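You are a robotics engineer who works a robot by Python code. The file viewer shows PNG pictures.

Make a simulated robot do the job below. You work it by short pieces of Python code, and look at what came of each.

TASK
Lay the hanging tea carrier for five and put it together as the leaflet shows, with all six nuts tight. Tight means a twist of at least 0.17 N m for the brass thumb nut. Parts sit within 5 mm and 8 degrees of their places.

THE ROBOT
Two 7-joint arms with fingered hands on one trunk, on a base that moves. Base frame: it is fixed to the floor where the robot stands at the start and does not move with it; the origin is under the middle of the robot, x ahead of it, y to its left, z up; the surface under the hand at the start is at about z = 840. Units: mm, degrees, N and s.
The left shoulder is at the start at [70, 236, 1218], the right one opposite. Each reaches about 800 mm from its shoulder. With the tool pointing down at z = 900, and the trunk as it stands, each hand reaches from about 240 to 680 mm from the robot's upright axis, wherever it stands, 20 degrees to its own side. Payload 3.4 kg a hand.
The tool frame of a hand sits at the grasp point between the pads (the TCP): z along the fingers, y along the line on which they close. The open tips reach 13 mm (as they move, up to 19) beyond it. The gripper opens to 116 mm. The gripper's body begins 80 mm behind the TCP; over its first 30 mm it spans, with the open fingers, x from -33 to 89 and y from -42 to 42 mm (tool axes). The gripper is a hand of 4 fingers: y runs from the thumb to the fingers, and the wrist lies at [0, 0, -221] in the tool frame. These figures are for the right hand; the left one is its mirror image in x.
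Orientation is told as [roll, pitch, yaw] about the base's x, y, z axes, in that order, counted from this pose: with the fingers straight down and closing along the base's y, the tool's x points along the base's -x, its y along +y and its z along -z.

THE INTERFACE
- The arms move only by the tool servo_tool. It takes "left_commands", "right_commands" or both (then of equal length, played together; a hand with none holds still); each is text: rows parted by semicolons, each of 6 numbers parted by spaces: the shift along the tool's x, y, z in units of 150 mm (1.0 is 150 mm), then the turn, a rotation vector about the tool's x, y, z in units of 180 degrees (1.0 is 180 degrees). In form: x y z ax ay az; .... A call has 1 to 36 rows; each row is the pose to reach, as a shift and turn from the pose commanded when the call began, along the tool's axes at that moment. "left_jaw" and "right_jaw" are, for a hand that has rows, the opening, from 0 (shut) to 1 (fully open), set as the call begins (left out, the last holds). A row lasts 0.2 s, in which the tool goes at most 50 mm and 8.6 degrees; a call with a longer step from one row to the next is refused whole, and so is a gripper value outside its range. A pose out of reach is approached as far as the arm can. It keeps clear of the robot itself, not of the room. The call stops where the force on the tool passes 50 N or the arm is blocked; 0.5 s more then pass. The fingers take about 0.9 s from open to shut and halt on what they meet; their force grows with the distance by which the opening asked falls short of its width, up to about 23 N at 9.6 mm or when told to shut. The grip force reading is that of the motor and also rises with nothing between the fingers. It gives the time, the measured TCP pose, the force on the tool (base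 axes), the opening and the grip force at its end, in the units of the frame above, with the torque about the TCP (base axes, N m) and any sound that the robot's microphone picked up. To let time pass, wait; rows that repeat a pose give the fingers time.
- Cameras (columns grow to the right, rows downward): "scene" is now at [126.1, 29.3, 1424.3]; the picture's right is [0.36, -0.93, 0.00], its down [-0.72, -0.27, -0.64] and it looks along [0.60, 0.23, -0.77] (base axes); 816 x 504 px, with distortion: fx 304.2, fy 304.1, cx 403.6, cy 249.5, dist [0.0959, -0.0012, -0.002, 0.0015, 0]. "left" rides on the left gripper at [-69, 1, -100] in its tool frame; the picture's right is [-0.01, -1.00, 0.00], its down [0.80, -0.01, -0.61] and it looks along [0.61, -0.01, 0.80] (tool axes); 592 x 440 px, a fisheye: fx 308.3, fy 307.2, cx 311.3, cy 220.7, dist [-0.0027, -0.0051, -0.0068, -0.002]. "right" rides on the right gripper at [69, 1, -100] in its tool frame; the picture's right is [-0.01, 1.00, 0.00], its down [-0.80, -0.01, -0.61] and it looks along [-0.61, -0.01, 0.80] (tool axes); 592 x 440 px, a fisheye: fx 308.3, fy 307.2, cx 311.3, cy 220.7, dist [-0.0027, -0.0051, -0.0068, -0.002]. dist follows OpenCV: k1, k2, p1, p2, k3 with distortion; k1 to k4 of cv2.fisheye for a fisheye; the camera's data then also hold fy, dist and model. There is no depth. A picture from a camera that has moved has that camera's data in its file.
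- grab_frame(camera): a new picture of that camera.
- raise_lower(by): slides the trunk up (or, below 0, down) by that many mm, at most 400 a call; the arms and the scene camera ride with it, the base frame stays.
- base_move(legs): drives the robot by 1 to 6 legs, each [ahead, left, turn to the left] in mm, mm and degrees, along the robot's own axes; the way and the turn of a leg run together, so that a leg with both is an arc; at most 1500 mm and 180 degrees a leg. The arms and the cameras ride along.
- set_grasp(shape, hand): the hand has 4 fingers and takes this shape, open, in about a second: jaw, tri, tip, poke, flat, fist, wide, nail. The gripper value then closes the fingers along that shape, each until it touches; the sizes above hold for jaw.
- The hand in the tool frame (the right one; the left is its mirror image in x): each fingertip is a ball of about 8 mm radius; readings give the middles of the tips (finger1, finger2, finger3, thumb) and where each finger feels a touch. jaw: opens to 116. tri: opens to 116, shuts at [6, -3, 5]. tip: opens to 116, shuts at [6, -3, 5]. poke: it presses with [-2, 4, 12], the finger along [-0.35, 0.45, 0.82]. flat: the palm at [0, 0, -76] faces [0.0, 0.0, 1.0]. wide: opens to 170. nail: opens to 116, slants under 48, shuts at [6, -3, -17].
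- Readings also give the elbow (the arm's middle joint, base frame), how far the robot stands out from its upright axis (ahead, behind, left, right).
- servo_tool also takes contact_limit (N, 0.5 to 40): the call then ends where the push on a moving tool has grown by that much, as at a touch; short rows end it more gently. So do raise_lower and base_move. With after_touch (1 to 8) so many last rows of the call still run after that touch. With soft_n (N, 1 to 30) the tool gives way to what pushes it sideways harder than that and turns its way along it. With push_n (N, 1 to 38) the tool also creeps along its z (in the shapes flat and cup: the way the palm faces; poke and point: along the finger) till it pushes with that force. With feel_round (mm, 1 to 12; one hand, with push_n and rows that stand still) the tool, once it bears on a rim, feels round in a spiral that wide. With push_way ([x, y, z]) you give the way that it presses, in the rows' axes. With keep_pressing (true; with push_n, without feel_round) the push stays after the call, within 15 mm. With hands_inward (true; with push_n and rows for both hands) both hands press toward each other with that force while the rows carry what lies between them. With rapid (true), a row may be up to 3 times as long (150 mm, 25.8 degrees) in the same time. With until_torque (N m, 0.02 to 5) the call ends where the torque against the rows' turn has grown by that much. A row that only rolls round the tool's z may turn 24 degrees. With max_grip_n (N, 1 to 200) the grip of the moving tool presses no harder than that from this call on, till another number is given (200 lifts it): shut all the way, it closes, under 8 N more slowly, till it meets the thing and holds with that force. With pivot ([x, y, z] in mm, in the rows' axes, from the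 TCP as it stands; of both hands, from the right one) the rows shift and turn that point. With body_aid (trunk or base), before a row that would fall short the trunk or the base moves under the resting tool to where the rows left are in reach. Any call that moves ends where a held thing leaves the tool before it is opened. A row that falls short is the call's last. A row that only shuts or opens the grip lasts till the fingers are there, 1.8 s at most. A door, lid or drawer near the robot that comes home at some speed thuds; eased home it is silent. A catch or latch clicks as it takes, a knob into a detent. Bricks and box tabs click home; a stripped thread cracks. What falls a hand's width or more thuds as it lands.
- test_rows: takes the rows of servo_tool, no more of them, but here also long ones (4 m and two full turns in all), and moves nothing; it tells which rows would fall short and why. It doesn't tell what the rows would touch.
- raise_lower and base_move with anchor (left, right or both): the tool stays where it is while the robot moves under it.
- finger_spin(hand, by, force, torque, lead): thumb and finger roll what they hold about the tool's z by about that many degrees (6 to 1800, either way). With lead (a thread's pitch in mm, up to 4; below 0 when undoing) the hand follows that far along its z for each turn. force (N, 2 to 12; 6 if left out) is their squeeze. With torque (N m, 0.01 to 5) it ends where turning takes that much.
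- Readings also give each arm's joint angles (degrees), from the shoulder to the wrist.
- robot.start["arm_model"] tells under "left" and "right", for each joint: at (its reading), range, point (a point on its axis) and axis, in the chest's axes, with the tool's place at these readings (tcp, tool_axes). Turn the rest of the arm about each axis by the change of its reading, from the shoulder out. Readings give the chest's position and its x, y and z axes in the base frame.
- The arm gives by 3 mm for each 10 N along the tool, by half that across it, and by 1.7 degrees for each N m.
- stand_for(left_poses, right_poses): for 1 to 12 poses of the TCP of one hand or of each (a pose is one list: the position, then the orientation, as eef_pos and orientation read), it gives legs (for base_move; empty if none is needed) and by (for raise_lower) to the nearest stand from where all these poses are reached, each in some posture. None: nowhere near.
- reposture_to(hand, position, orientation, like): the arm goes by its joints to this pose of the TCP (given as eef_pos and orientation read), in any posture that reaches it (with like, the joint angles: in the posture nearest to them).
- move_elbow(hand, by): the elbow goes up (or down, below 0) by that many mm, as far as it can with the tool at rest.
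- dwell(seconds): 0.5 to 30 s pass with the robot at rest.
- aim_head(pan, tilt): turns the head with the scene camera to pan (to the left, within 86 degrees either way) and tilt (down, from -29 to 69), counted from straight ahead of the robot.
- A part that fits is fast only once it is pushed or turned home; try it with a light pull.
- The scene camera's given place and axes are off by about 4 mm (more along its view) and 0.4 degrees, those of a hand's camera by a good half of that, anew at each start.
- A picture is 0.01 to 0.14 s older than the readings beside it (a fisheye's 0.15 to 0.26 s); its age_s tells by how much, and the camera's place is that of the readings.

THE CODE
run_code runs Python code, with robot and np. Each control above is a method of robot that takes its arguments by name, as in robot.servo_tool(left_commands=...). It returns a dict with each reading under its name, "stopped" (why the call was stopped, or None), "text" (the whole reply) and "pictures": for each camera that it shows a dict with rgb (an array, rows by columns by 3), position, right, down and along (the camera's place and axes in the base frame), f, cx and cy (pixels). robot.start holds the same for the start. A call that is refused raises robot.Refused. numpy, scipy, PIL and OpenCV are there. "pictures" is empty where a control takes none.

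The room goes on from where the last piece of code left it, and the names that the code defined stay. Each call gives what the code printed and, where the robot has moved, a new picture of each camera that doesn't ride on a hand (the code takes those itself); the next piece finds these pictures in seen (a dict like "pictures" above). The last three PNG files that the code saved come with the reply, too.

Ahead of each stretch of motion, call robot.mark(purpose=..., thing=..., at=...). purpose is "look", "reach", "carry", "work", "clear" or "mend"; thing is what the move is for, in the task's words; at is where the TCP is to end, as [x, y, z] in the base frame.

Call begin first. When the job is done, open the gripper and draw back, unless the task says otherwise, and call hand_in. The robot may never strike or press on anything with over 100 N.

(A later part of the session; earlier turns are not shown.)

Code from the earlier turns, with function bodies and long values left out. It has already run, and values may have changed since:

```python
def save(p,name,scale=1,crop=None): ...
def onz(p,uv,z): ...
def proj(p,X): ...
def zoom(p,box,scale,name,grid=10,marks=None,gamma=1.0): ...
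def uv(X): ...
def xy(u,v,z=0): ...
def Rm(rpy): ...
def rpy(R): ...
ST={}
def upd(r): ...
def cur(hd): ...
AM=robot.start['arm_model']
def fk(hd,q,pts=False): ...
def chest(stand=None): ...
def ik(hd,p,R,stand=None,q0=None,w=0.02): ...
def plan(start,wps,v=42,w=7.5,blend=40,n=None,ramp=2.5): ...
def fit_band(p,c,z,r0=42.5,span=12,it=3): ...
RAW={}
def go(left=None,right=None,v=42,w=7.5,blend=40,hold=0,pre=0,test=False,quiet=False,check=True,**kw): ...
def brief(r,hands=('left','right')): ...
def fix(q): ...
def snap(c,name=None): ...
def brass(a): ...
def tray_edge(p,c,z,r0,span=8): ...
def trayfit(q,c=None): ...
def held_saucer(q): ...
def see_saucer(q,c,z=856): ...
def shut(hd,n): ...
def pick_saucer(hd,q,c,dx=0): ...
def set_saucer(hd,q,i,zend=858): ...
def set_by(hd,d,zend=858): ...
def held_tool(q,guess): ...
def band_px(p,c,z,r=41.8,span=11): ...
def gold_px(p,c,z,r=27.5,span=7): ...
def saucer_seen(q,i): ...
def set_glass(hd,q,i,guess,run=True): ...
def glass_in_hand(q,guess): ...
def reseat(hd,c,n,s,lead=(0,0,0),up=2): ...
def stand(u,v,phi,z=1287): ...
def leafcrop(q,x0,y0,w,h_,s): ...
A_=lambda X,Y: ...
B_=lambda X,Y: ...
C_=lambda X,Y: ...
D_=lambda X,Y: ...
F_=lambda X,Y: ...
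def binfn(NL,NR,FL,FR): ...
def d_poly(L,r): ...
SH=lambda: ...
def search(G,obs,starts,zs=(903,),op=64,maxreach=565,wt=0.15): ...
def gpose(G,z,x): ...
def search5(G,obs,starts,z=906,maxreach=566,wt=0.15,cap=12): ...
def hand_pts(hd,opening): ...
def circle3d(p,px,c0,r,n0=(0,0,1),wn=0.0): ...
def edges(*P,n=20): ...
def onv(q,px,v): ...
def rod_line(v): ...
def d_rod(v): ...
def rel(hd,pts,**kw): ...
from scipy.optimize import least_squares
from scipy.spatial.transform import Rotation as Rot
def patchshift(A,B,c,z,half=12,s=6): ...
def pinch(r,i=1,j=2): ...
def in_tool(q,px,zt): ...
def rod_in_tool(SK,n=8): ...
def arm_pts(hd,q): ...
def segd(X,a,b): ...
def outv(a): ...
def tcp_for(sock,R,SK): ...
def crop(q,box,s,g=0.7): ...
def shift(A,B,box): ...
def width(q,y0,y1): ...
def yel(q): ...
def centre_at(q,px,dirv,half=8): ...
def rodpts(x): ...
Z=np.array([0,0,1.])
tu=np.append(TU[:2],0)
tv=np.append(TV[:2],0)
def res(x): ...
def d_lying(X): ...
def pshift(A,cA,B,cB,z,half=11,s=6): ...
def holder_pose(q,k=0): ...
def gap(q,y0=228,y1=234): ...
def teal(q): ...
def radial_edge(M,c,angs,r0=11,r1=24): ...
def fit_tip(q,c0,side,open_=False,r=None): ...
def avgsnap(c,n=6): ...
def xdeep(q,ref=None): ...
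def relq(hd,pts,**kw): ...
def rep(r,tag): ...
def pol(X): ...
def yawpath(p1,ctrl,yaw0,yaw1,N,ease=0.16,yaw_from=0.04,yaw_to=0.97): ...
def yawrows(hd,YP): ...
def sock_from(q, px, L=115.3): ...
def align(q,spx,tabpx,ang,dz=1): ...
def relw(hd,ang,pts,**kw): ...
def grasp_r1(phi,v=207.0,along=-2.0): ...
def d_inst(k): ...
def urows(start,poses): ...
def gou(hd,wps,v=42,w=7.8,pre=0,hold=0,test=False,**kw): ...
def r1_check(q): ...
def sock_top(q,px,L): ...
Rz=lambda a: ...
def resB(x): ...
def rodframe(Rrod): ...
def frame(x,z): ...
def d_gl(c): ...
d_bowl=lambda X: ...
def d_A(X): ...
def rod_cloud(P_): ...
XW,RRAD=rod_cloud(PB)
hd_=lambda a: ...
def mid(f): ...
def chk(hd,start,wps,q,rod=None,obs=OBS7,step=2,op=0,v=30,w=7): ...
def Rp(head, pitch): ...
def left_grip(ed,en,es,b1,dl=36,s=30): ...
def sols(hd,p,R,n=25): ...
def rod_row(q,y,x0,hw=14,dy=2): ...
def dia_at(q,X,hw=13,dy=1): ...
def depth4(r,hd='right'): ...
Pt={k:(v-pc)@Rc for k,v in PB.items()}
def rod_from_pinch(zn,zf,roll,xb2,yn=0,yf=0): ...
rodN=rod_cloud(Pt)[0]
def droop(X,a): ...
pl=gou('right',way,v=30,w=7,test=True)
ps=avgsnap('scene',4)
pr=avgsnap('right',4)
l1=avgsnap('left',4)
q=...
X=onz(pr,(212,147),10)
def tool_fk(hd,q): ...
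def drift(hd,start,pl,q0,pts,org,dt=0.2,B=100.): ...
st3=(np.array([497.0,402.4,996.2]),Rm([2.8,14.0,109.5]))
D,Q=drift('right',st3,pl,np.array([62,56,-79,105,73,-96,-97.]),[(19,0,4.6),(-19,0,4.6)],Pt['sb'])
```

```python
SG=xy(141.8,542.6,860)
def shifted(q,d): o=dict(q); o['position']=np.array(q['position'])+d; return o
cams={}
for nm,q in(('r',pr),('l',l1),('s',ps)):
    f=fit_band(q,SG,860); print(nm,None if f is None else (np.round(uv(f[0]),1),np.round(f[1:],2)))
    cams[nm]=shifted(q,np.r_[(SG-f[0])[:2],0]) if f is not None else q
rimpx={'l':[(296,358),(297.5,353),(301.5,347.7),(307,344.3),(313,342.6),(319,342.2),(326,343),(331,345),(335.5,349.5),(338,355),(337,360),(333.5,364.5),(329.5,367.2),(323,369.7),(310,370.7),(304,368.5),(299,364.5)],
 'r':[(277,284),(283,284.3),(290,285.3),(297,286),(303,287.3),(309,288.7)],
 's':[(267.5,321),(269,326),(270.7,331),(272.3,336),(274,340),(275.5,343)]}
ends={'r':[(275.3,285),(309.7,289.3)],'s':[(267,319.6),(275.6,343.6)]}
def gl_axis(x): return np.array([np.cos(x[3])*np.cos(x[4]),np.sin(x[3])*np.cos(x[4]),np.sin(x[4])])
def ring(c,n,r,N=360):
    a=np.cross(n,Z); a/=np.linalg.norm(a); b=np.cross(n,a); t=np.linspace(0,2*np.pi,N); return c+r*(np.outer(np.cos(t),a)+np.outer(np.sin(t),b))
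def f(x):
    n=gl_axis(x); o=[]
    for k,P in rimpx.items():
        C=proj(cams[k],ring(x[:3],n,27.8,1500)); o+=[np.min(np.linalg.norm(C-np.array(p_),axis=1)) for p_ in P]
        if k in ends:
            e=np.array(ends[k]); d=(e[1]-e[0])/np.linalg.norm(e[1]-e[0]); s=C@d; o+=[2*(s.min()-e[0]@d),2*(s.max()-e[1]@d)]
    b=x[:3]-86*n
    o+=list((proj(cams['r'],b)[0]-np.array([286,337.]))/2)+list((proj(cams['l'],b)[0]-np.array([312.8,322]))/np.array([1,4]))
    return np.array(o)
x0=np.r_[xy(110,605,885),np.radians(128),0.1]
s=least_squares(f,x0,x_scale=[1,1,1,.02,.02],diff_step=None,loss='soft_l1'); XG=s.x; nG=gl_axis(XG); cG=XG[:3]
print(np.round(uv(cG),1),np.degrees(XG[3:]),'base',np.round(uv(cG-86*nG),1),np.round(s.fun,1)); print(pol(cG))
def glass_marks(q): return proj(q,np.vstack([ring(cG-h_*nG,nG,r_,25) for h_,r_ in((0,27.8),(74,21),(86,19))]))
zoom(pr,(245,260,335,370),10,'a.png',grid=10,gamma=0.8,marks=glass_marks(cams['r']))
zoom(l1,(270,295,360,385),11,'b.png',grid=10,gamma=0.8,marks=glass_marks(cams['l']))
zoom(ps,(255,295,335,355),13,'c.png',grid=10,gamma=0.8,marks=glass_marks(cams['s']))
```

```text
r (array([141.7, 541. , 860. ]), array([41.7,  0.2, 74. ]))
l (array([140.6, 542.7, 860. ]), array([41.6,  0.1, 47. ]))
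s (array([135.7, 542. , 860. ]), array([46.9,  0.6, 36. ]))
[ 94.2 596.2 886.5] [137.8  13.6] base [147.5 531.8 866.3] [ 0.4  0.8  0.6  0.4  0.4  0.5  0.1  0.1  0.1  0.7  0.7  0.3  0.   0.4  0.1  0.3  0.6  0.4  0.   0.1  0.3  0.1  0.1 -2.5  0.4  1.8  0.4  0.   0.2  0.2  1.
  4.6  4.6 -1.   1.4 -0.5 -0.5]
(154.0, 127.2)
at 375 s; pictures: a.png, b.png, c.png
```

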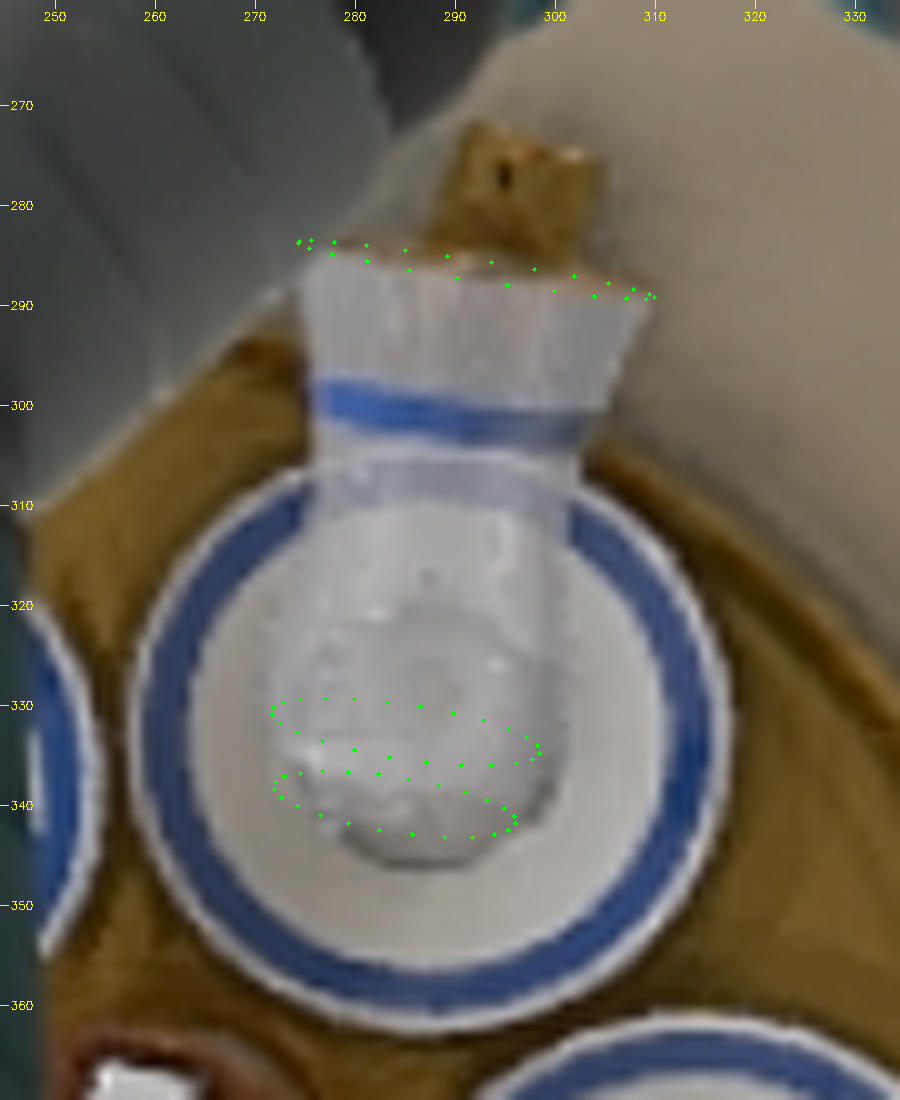

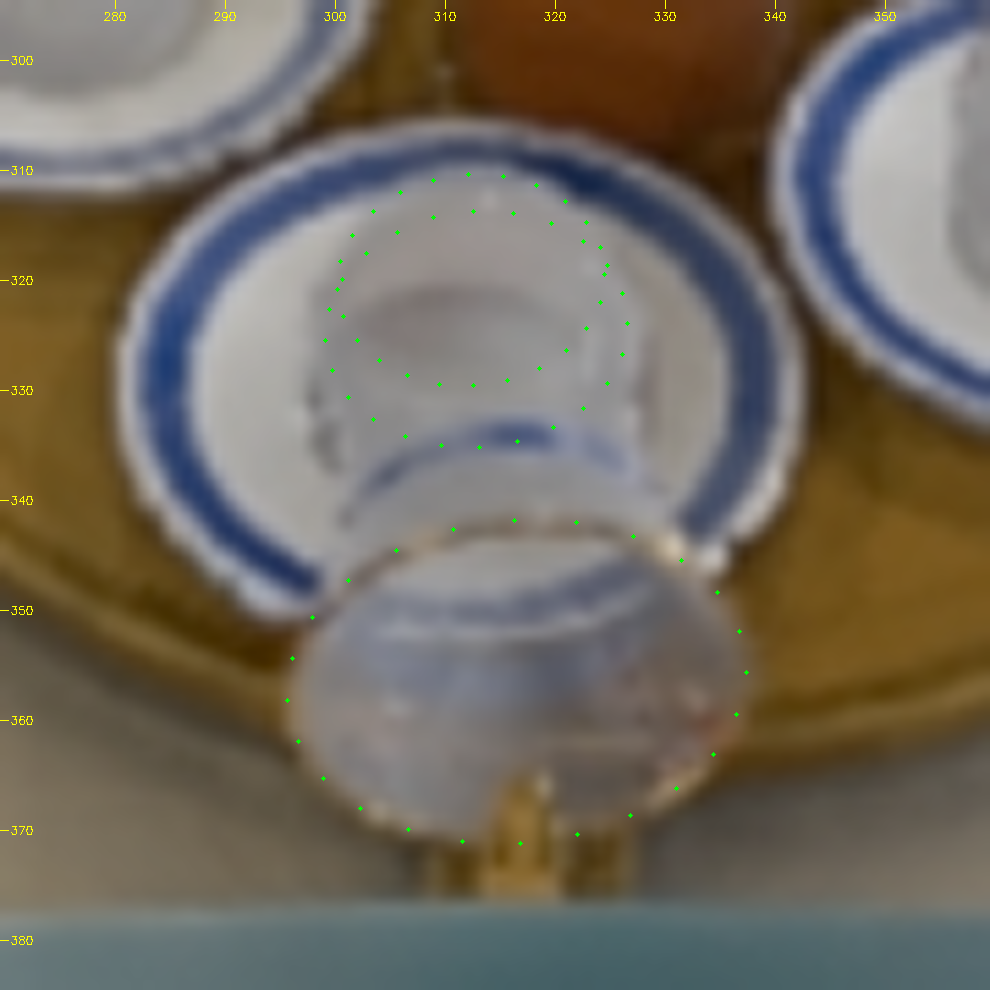

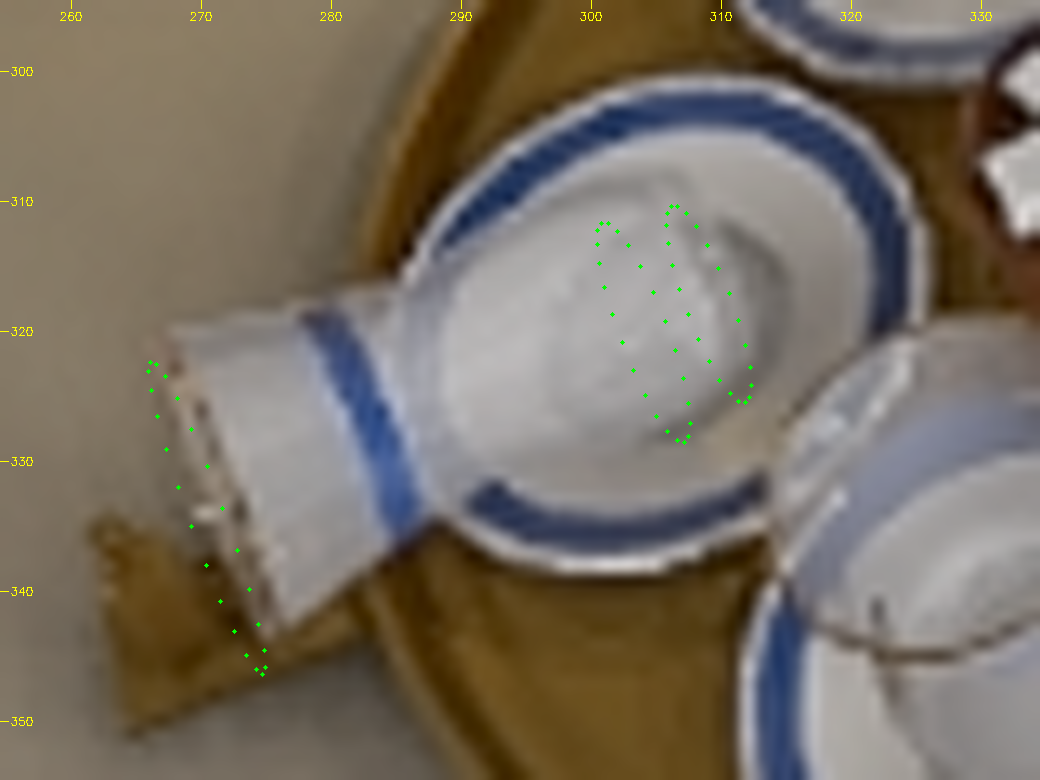

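```python
RC=[(83.5,460.8),(143.2,380),(238.6,411.9),(237.7,512.4),(141.8,542.6)]
for c_ in RC:
    row=[]
    for q in (ps,l1):
        f_=fit_band(q,xy(*c_,860),860,span=9); row.append(None if f_ is None else (np.round(uv(f_[0])[:2]-c_,1).tolist(),np.round(f_[1:],2).tolist()))
    print(c_,row)
zoom(ps,(255,295,335,355),13,'c.png',grid=10,gamma=0.8,marks=proj(ps,ring(SG,np.array([1e-6,0,1]),41.8,37)))
cams['s']=ps
s=least_squares(f,XG,x_scale=[1,1,1,.02,.02],loss='soft_l1'); XG=s.x; nG=gl_axis(XG); cG=XG[:3]
print(np.round(uv(cG),1),np.degrees(XG[3:]),'base',np.round(uv(cG-86*nG),1),np.round(s.fun,1)); print(pol(cG))
zoom(ps,(255,295,335,355),13,'d.png',grid=10,gamma=0.8,marks=glass_marks(cams['s']))
print([k for k in RAW.keys()])
```

```text
(83.5, 460.8) [([0.6, -0.4], [41.65, 0.1, 46.0]), ([-0.5, 0.5], [41.61, 0.11, 57.0])]
(143.2, 380) [([0.8, 0.5], [41.56, 0.16, 42.0]), None]
(238.6, 411.9) [([0.7, -0.9], [41.53, 0.13, 25.0]), None]
(237.7, 512.4) [None, None]
(141.8, 542.6) [([0.0, -0.3], [41.51, 0.18, 33.0]), ([-1.2, 0.1], [41.59, 0.09, 47.0])]
[ 93.4 596.7 887.4] [137.7  11.8] base [147.  531.7 869.8] [ 0.2  0.5  0.1  0.2  0.2  0.1  0.3  0.3  0.2  0.3  0.4  0.2  0.   0.2  0.2  0.1  0.4  0.3  0.3  0.2  0.2  0.   0.1 -2.9  0.1  0.3  0.5  0.8  0.9  0.6  0.2
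  0.2 -0.2 -1.2  1.3 -0.1 -0.8]
(154.8, 127.4)
['S3', 'L3', 'R3', 'S4', 'R4', 'S5', 'L4', 'L5', 'L6', 'L7', 'L8', 'S6', 'L9', 'L10', 'L12', 'L13', 'L15', 'L16', 'L17', 'L18', 'R6', 'R7', 'L19', 'R8', 'R9', 'L20', 'R10', 'L21', 'L22', 'L23', 'L24', 'L25', 'L26', 'L27', 'L28', 'L29', 'S12', 'S13', 'R11', 'R12', 'R13', 'R14', 'R15', 'R16', 'S14', 'R17', 'R18', 'R19', 'R20', 'S15', 'R21', 'R22', 'R23', 'R24', 'S16', 'S_now', 'R_now', 'hvB', 'hvBs', 'drop3', 'floorR', 'tipS', 'tipL']
at 375 s; pictures: c.png, d.png
```

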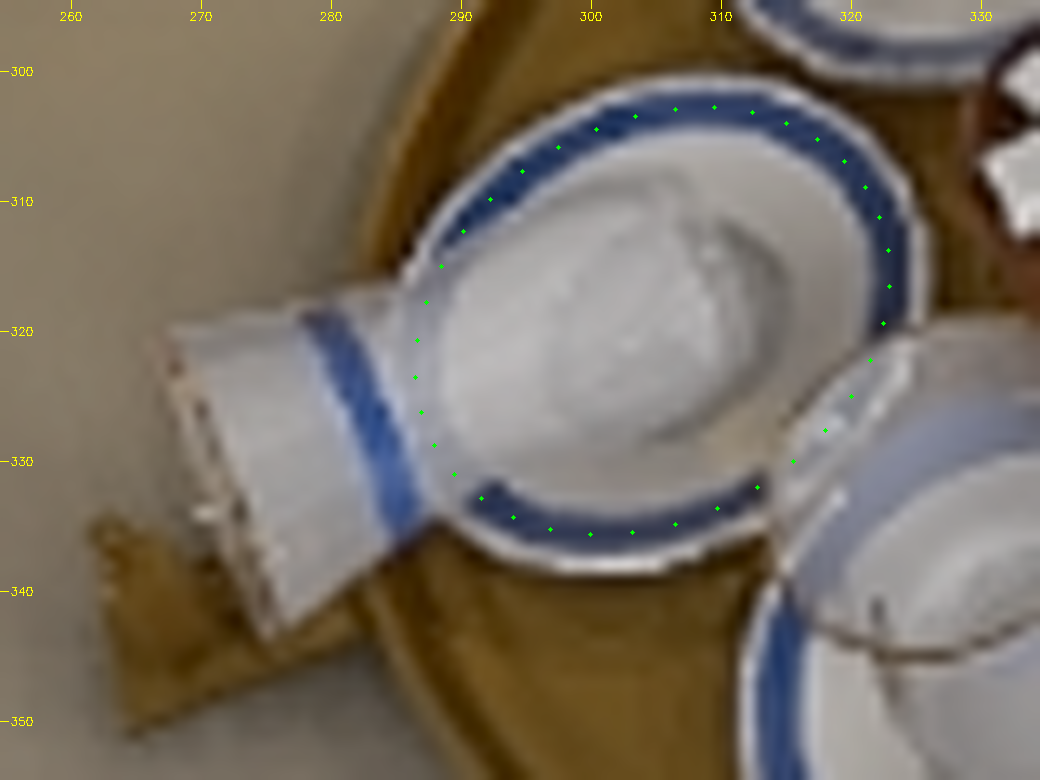

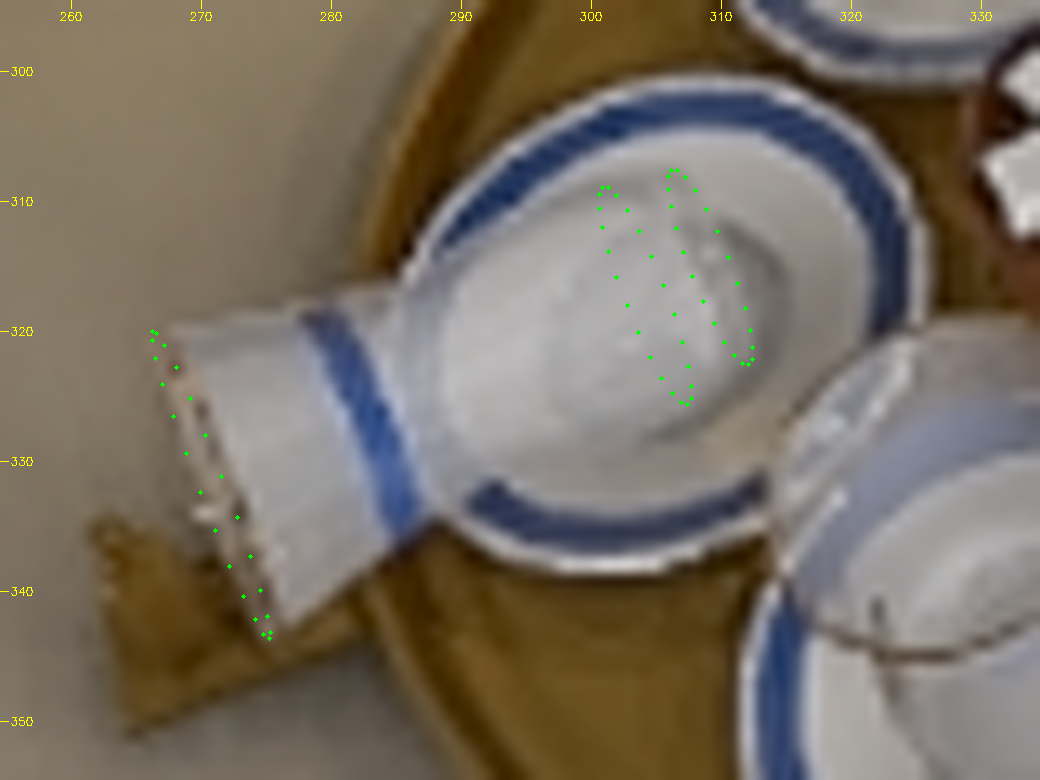

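```python
for k in ['L19','L20','L21','L22','L23','L24','L25','L26','L27','L28','L29','R8','R9','R10']:
    q=RAW[k]; p_,R_=q['tcp']; print(k,np.round(uv(p_)),rpy(R_))
save(RAW['L25'],'a.png',1.6); save(RAW['L29'],'b.png',1.6)
```

```text
L19 [414. 818. 964.] [ 0.2 -4.8 15.2]
L20 [423. 820. 901.] [-0.1 -5.  14.9]
L21 [423. 819. 901.] [ 0.  -5.  14.9]
L22 [236. 513. 938.] [ 0.  -5.1 14.9]
L23 [238. 511. 908.] [ 1.3 -1.1 14.8]
L24 [496. 747. 958.] [  0.  -22.7  -8. ]
L25 [518. 734. 905.] [  0.  -23.2  -8.1]
L26 [504. 739. 952.] [  0.  -23.2  -8.1]
L27 [141. 540. 939.] [ -0.3 -18.7 -19.6]
L28 [145. 542. 916.] [ -1.9 -10.8 -19.4]
L29 [143. 540. 910.] [ -2.9  -6.9 -19.3]
R8 [114. -57. 880.] [ -0.3   0.  -81.5]
R9 [138. 360. 885.] [  0.1  -0.1 -99.5]
R10 [138. 359. 862.] [  0.1   0.  -99.5]
at 375 s; pictures: a.png, b.png
```

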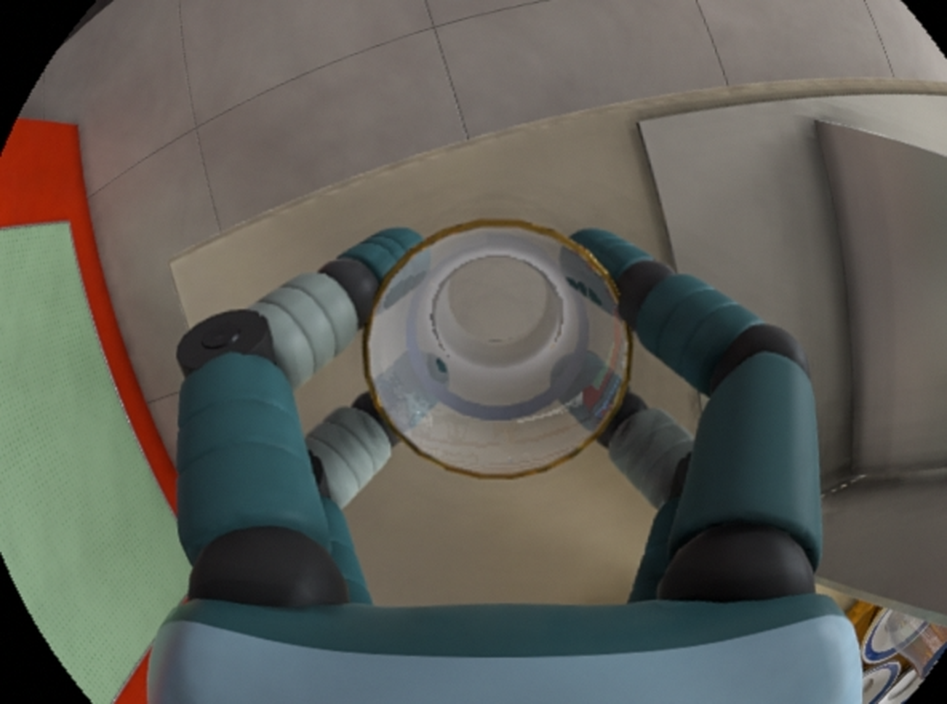

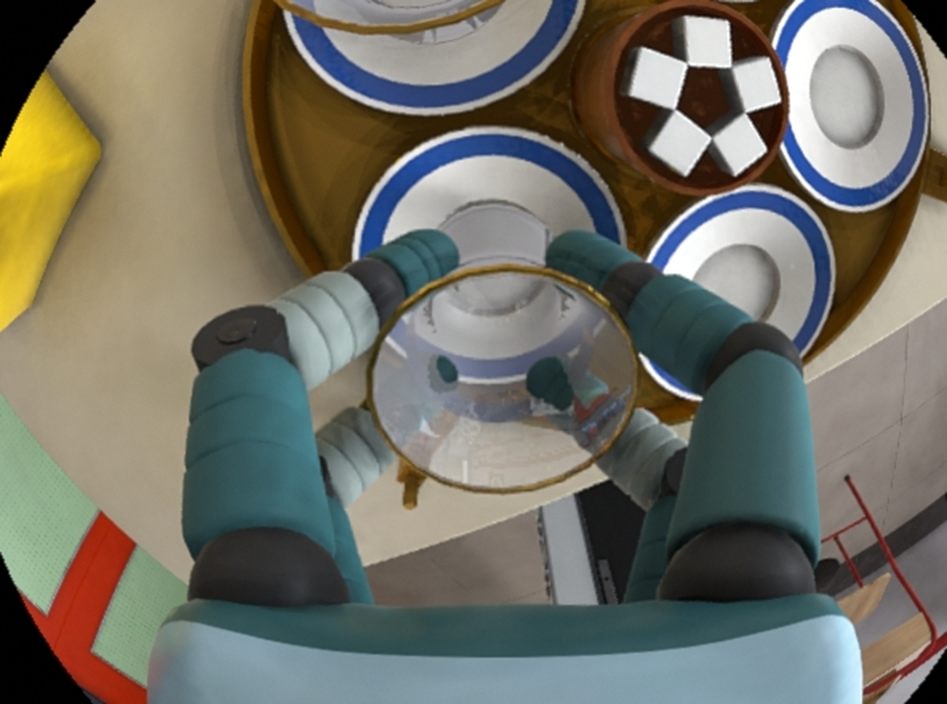

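```python
zoom(pr,(175,130,235,190),16,'a.png',grid=10,gamma=0.9)
print([np.round(uv(onz(pr,p_,7))) for p_ in ((212,147),(209.5,153),(201.5,163),(200,176))])
hG=np.degrees(XG[3]); oG=outv(hG)
def RG(el):  # left tool pointing inward, 'el' below level, camera up/inward
    z=-(np.cos(np.radians(el))*oG+np.sin(np.radians(el))*Z); up=-np.sin(np.radians(el))*oG+np.cos(np.radians(el))*Z
    return frame(-up,z)
Rg0=RG(20); tg0=cG-21*nG+2.5*(-Rg0[:,0]); print(np.round(uv(tg0),1),rpy(Rg0),rpy(RG(90)),rpy(cur('left')[1]))
for dz in (-100,-140,-180,-220):
    q=np.array(ST['left_joint angles']); s_=''
    for pp,Rr_ in ((tg0+90*Z,Rg0),(tg0,Rg0),(xy(125,563,930),RG(55)),(xy(141.8,542.6,915),RG(90)),(xy(141.8,542.6,915),RG(98)),(xy(141.8,542.6,990),RG(90))):
        q,e=ik('left',pp-dz*Z,Rr_,None,q); s_+=' %s %.1f'%(np.round(q).astype(int).tolist(),e)
    print(dz,s_)
print(AM['left']['range'])
```

```text
[array([-960.,  827.,    7.]), array([-934.,  794.,    7.]), array([-908.,  723.,    7.]), array([-840.,  672.,    7.])]
[107.1 580.1 885.5] [  0.  -70.  -42.3] [  0.    0.  -42.3] [173.  -83.9 141.1]
-100  [44, 24, -48, 72, 113, -67, 11] 0.0 [41, 16, -48, 53, 113, -68, -6] 0.0 [57, 16, -63, 73, 82, -72, 39] 0.0 [71, -9, -79, 50, 67, -88, 52] 0.0 [73, -17, -82, 39, 65, -91, 50] 0.0 [78, -7, -75, 55, 70, -96, 54] 0.0
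-140  [46, 25, -47, 77, 112, -67, 17] 0.0 [41, 20, -48, 63, 112, -67, 2] 0.0 [61, 17, -62, 76, 84, -75, 42] 0.0 [75, -7, -78, 54, 70, -92, 53] 0.0 [78, -15, -82, 44, 68, -95, 52] 0.0 [82, -7, -74, 55, 74, -100, 54] 0.0
-180  [49, 27, -46, 81, 112, -68, 23] 0.0 [43, 23, -47, 70, 112, -67, 9] 0.0 [65, 18, -62, 78, 86, -78, 46] 0.0 [80, -7, -77, 55, 74, -95, 54] 0.0 [82, -14, -81, 46, 72, -99, 53] 0.0 [87, -8, -73, 54, 77, -102, 54] 0.0
-220  [52, 27, -45, 83, 112, -69, 28] 0.0 [45, 25, -47, 76, 112, -67, 16] 0.0 [69, 18, -61, 79, 89, -81, 48] 0.0 [85, -7, -77, 55, 78, -98, 55] 0.0 [87, -14, -80, 46, 76, -102, 53] 0.0 [92, -9, -72, 51, 81, -105, 54] 0.0
[[-66.0, 170.0], [-23.0, 147.0], [-147.0, 147.0], [2.0, 144.0], [-164.0, 164.0], [-115.0, 115.0], [-172.0, 172.0]]
at 375 s; pictures: a.png
```

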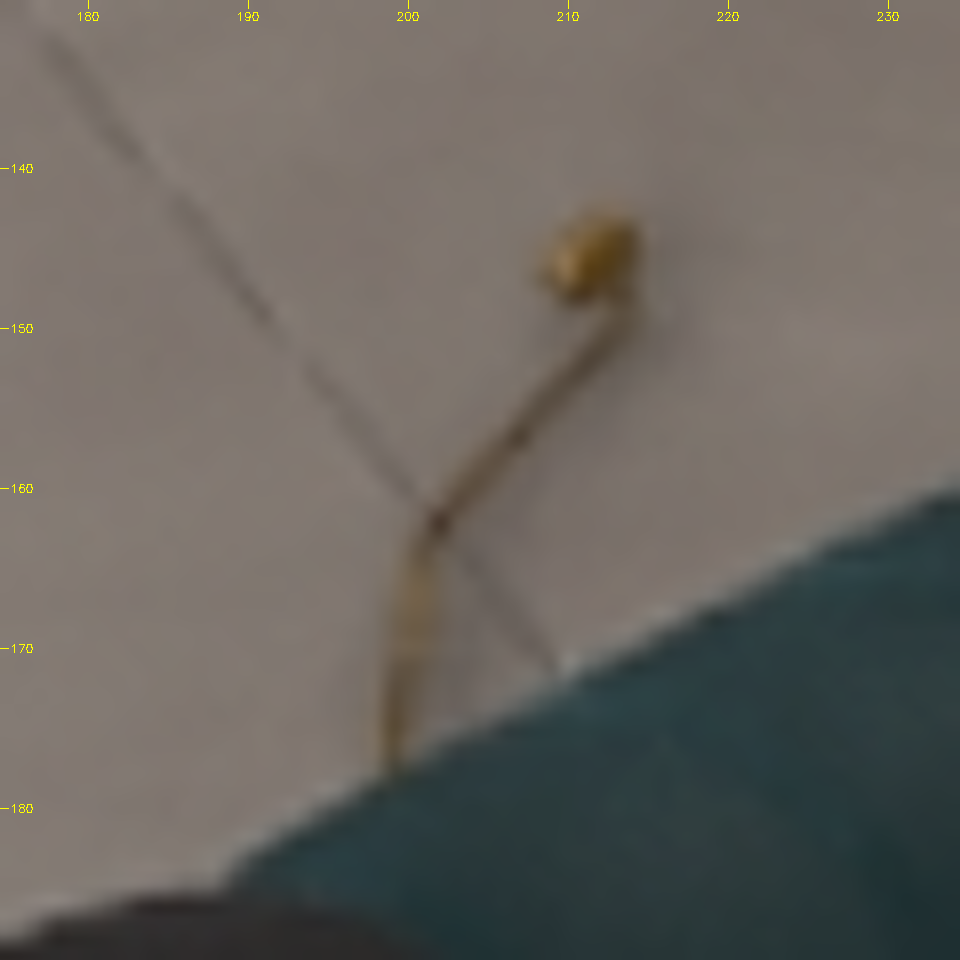

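```python
def rod_axes(out_head):   # table heading of the outward direction -> i,k,ed,en,es
    i=-hd_(out_head); a=np.radians(46.6)
    return i,Z,np.cos(a)*i+np.sin(a)*Z,np.sin(a)*i-np.cos(a)*Z,np.cross(i,Z)
iL,_,edL,enL,esL=rod_axes(120)
dl=np.radians(15); RHR=frame(edL,-np.cos(dl)*esL+np.sin(dl)*enL)
print(np.round(np.degrees(np.arctan2(RHR[:,2]@tv,RHR[:,2]@tu)),1),RHR[2,2])
def Rzm(a): return Rot.from_euler('z',a,degrees=True).as_matrix()
def rob(a,l,z):
    x,y,h_=ST['robot x, y, heading']; return np.array([x,y,0])+Rzm(h_)@np.array([a,l,0])+z*Z
Rrest=Rzm(44.7)@RHR; prest=rob(450,-290,1290)
print(np.round(uv(prest)))
q=chk('right',cur('right'),[(prest,Rrest)],np.array(ST['right_joint angles']),op=2,v=42,w=7.5,step=3)
A=arm_pts('right',q); print('elbow',np.round(uv(A[3])),'wrist',np.round(uv(A[5])))
q=chk('left',cur('left'),[(tg0+235*Z,Rg0)],np.array(ST['left_joint angles']),op=66,v=42,w=7.5,step=2)
go(left=[(tg0+235*Z,Rg0)],right=[(prest,Rrest)],test=True)
for X in [(56,193),(98,160),(51,153),(89,122),(113,66),(136,53)]: print(np.round(uv(onz(pr,X,0))))
```

```text
19.0 -0.1778313334482687
[ 251.  349. 1290.]
rows 16
[ 154.  560. 1252.] [ 61.  47. -50.  93. 120. -63.  41.] 0.0  hand 141 fa-top 251
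[ 179.  506. 1262.] [ 49.  68. -46. 112. 127. -40.  52.] 0.0  hand 133 fa-top 262
[ 204.  452. 1271.] [ -4.  74.   6. 128. 114. -27.  76.] 0.0  hand 137 fa-top 286
[ 228.  399. 1281.] [-22.  52.  31. 140.  80. -38. 112.] 0.0  hand 156 fa-top 318
[ 250.  352. 1289.] [-20.  39.  38. 144.  70. -51. 127.] 15.9  hand 185 fa-top 350
[ 251.  349. 1290.] [-15.  34.  37. 144.  68. -58. 126.] 17.8  hand 187 fa-top 352
elbow [  43.  -25. 1121.] wrist [ 180.  150. 1330.]
rows 7
[  38.  678. 1170.] [ 46.  28. -35.  58. 134. -88.   0.] 0.0  hand 249 fa-top 488
[  74.  627. 1144.] [ 45.  28. -41.  71. 124. -76.   8.] 0.0  hand 185 fa-top 429
[ 103.  585. 1123.] [ 47.  26. -47.  77. 114. -67.  16.] 0.0  hand 131 fa-top 372
[ 107.  580. 1120.] [ 47.  26. -48.  77. 113. -66.  18.] 0.0  hand 123 fa-top 365
16 rows: right hand would fall short: row 14, 15, 16 (row 14: joint 4, 5 at its end (1 is at the shoulder); short by 18.0 mm and 6.0 degrees; the last pose is in reach with the trunk moved by -150.0 mm; with body_aid the robot looks for a place from which the rows are in reach)
left fingertips at the last pose, as now bent (base frame): [[390.0, 661.0, 1137.0], [381.0, 670.0, 1101.0], [323.0, 606.0, 1101.0], [333.0, 597.0, 1137.0]]
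right fingertips at the last pose, as now bent (base frame): [[546.0, 428.0, 1299.0], [519.0, 431.0, 1272.0], [514.0, 435.0, 1278.0], [540.0, 431.0, 1305.0]]
[-1538.  -200.     0.]
[-1494.   195.     0.]
[-1982.  -159.     0.]
[-1952.   241.     0.]
[-2513.   630.     0.]
[-2474.   864.     0.]
at 375 s; pictures: scene
```

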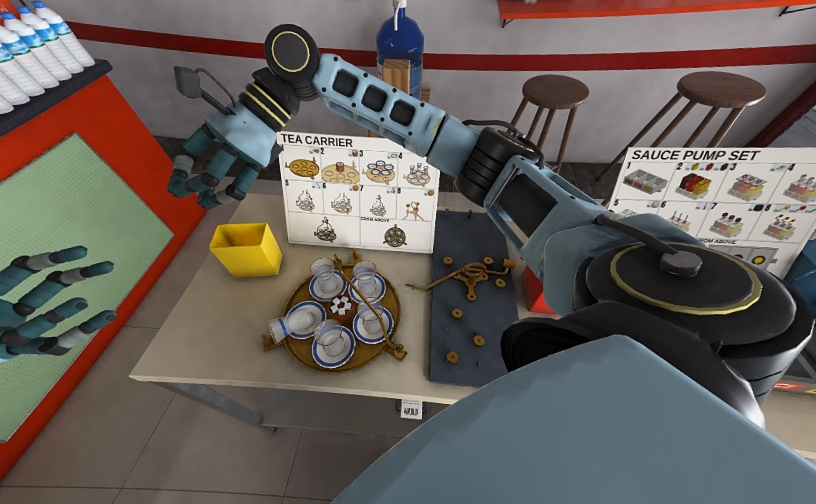

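```python
for prest,Rrest in ((xy(290,300,1215),Rp(60,40)),(xy(310,290,1215),Rp(45,40)),(xy(300,300,1215),Rp(70,30))):
    q=chk('right',cur('right'),[(prest,Rrest)],np.array(ST['right_joint angles']),op=2,v=42,w=7.5,step=5)
    A=arm_pts('right',q); print('elbow',np.round(uv(A[3])),'wrist',np.round(uv(A[5])))
    t=robot.test_rows(right_commands=urows(cur('right'),plan(cur('right'),[(prest,Rrest)]))); print(t['text'][:150])
```

```text
rows 14
[ 189.  496. 1236.] [ 62.  64. -52. 108. 111. -59.  58.] 0.0  hand 111 fa-top 288
[ 254.  370. 1223.] [ 62.  96. -54. 129.  99. -49.  90.] 0.0  hand 135 fa-top 347
[ 290.  300. 1215.] [ 62. 108. -55. 134.  90. -51. 107.] 0.0  hand 190 fa-top 373
elbow [ 105. -106. 1381.] wrist [ 219.  177. 1385.]
every row is in reach
right fingertips at the last pose, as now bent (base frame): [[584.0, 399.0, 1223.0], [572.0, 372.0, 1199.0], [565.0, 376.0, 119
rows 16
[ 187.  507. 1238.] [ 62.  62. -52. 107. 110. -58.  59.] 0.0  hand 117 fa-top 283
[ 250.  396. 1226.] [ 61.  91. -54. 128.  94. -49.  97.] 0.0  hand 124 fa-top 332
[ 307.  294. 1215.] [ 62. 105. -54. 135.  78. -57. 128.] 0.0  hand 193 fa-top 363
[ 310.  290. 1215.] [ 61. 105. -54. 135.  77. -58. 129.] 0.0  hand 196 fa-top 363
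elbow [ 114. -100. 1376.] wrist [ 209.  190. 1385.]
every row is in reach
right fingertips at the last pose, as now bent (base frame): [[609.0, 389.0, 1223.0], [590.0, 366.0, 1199.0], [584.0, 371.0, 119
rows 13
[ 197.  487. 1235.] [ 65.  63. -53. 105. 111. -65.  58.] 0.0  hand 110 fa-top 302
[ 273.  350. 1220.] [ 65.  90. -53. 120. 102. -66.  84.] 0.0  hand 159 fa-top 368
[ 300.  300. 1215.] [ 65.  97. -53. 122.  98. -69.  92.] 0.0  hand 200 fa-top 387
elbow [ 141.  -79. 1358.] wrist [ 262.  196. 1407.]
every row is in reach
right fingertips at the last pose, as now bent (base frame): [[592.0, 404.0, 1220.0], [584.0, 371.0, 1201.0], [576.0, 373.0, 120
at 375 s; pictures: scene
```

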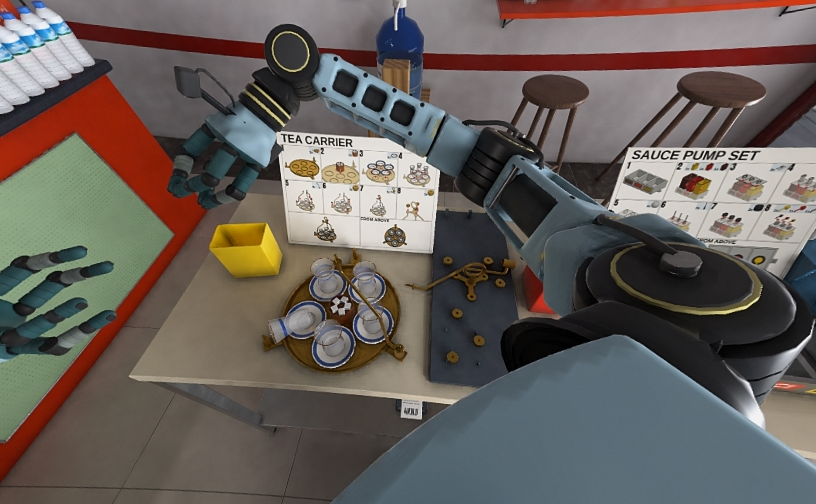

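```python
prest,Rrest=xy(290,300,1215),Rp(60,40)
robot.mark(purpose='mend',thing='tipped glass: reach for it',at=[float(x) for x in tg0])
r=go(left=[(tg0+185*Z,Rg0)],right=[(prest,Rrest)],left_jaw=68/116,right_jaw=30/116)
r=upd(robot.raise_lower(by=-110)); brief(r)
l2=avgsnap('left',5); ps=avgsnap('scene',3)
zoom(l2,(200,150,420,400),4,'l.png',grid=20,marks=glass_marks(l2))
```

```text
left pos [353.2, 636.6, 1070.9] rpy [-0.2, -70.1, -42.1] F [-0.3, -0.5, 0.0] T [-0.01, -0.01, -0.01] w 67.8 gf 0.1 q [44, 23, -48, 71, 113, -66, 10]
right pos [574.5, 382.6, 1215.0] rpy [-0.4, 39.8, -112.2] F [0.4, -1.0, 0.8] T [-0.03, 0.04, 0.04] w 30.8 gf 0.1 q [60, 109, -55, 133, 91, -50, 106]
  t 378.8 chest z 1340.0 []
left pos [353.0, 635.7, 962.4] rpy [-0.2, -70.1, -42.1] F [-0.9, 0.0, -0.5] T [0.0, 0.01, 0.01] w 67.8 gf 0.1 q [44, 24, -50, 71, 114, -66, 10]
right pos [572.5, 384.6, 1104.8] rpy [-0.4, 39.8, -112.1] F [0.8, -0.3, 0.0] T [-0.01, 0.0, 0.01] w 30.8 gf 0.0 q [59, 109, -53, 134, 92, -49, 106]
  t 380.8 chest z 1227.9 []
at 381 s; pictures: scene, l.png
```

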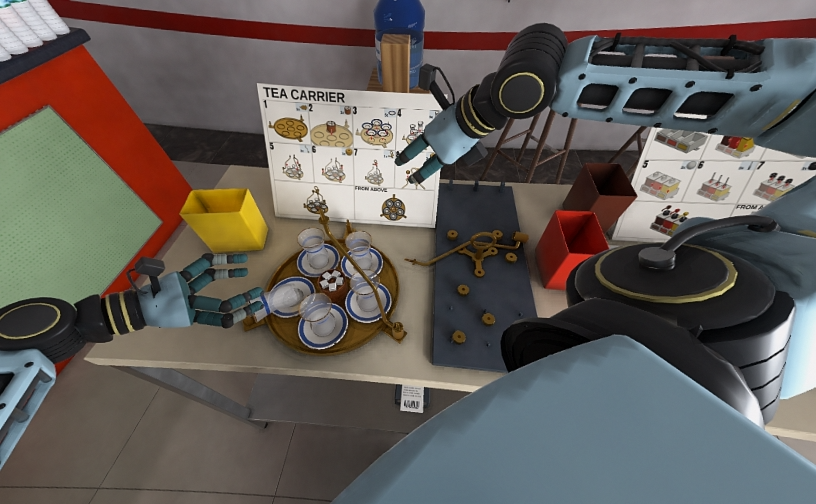

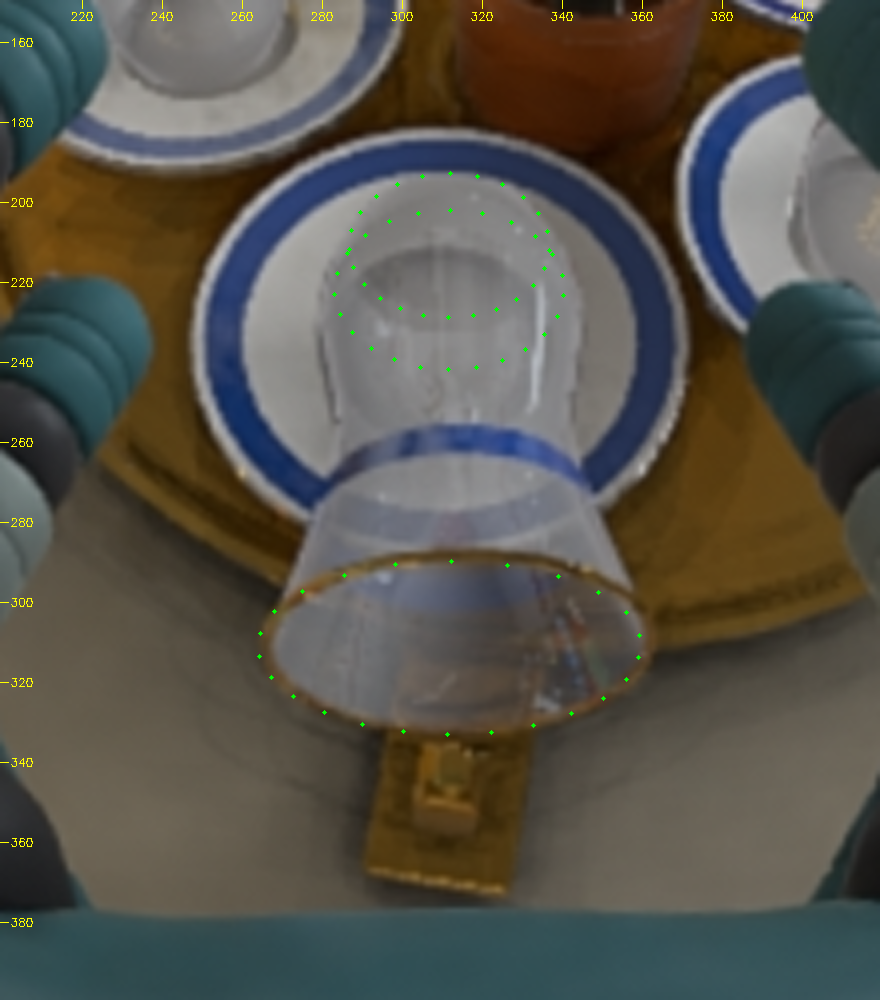

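```python
tg1=tg0+Rg0@np.array([0,-1.5,0])
r=go(left=[(tg1+18*Z,Rg0)],v=20)
r=go(left=[(tg1,Rg0)],v=5,contact_limit=3); print(r['stopped'])
if not r['stopped']:
    r=shut('left',8)
l3=avgsnap('left',4); ps=avgsnap('scene',3)
zoom(l3,(170,60,450,340),3.5,'l.png',grid=20,marks=glass_marks(l3)); zoom(ps,(200,250,340,350),8,'s.png',grid=20,marks=glass_marks(ps))
```

```text
left pos [351.0, 636.6, 903.1] rpy [0.3, -69.7, -42.6] F [0.0, 0.1, 0.0] T [-0.03, -0.01, 0.0] w 67.8 gf 0.1 q [41, 20, -49, 62, 113, -66, 0]
  t 382.4 chest z 1227.8 []
left pos [351.7, 635.0, 885.3] rpy [-0.7, -70.3, -41.7] F [-0.2, 0.4, -0.1] T [-0.01, -0.02, -0.01] w 67.8 gf 0.0 q [41, 18, -49, 56, 114, -67, -4]
  t 384.2 chest z 1227.8 []
None
left pos [351.8, 634.9, 885.1] rpy [-0.7, -70.3, -41.7] F [1.3, 0.2, 0.1] T [-0.03, -0.03, 0.04] w 22.3 gf 5.0 q [41, 18, -49, 56, 114, -67, -3]
  t 386.3 chest z 1227.8 ['left_touch: [[-13.6, 14.6, 3.8], [15.0, 17.1, 3.4], [14.5, -16.2, 3.3], [-15.2, -13.3, 3.9]]']
  tips [[-18.8, 17.7, 5.0], [19.1, 22.1, 4.0], [19.3, -19.8, 4.7], [-18.4, -18.3, 4.0]]
at 386 s; pictures: scene, l.png, s.png
```

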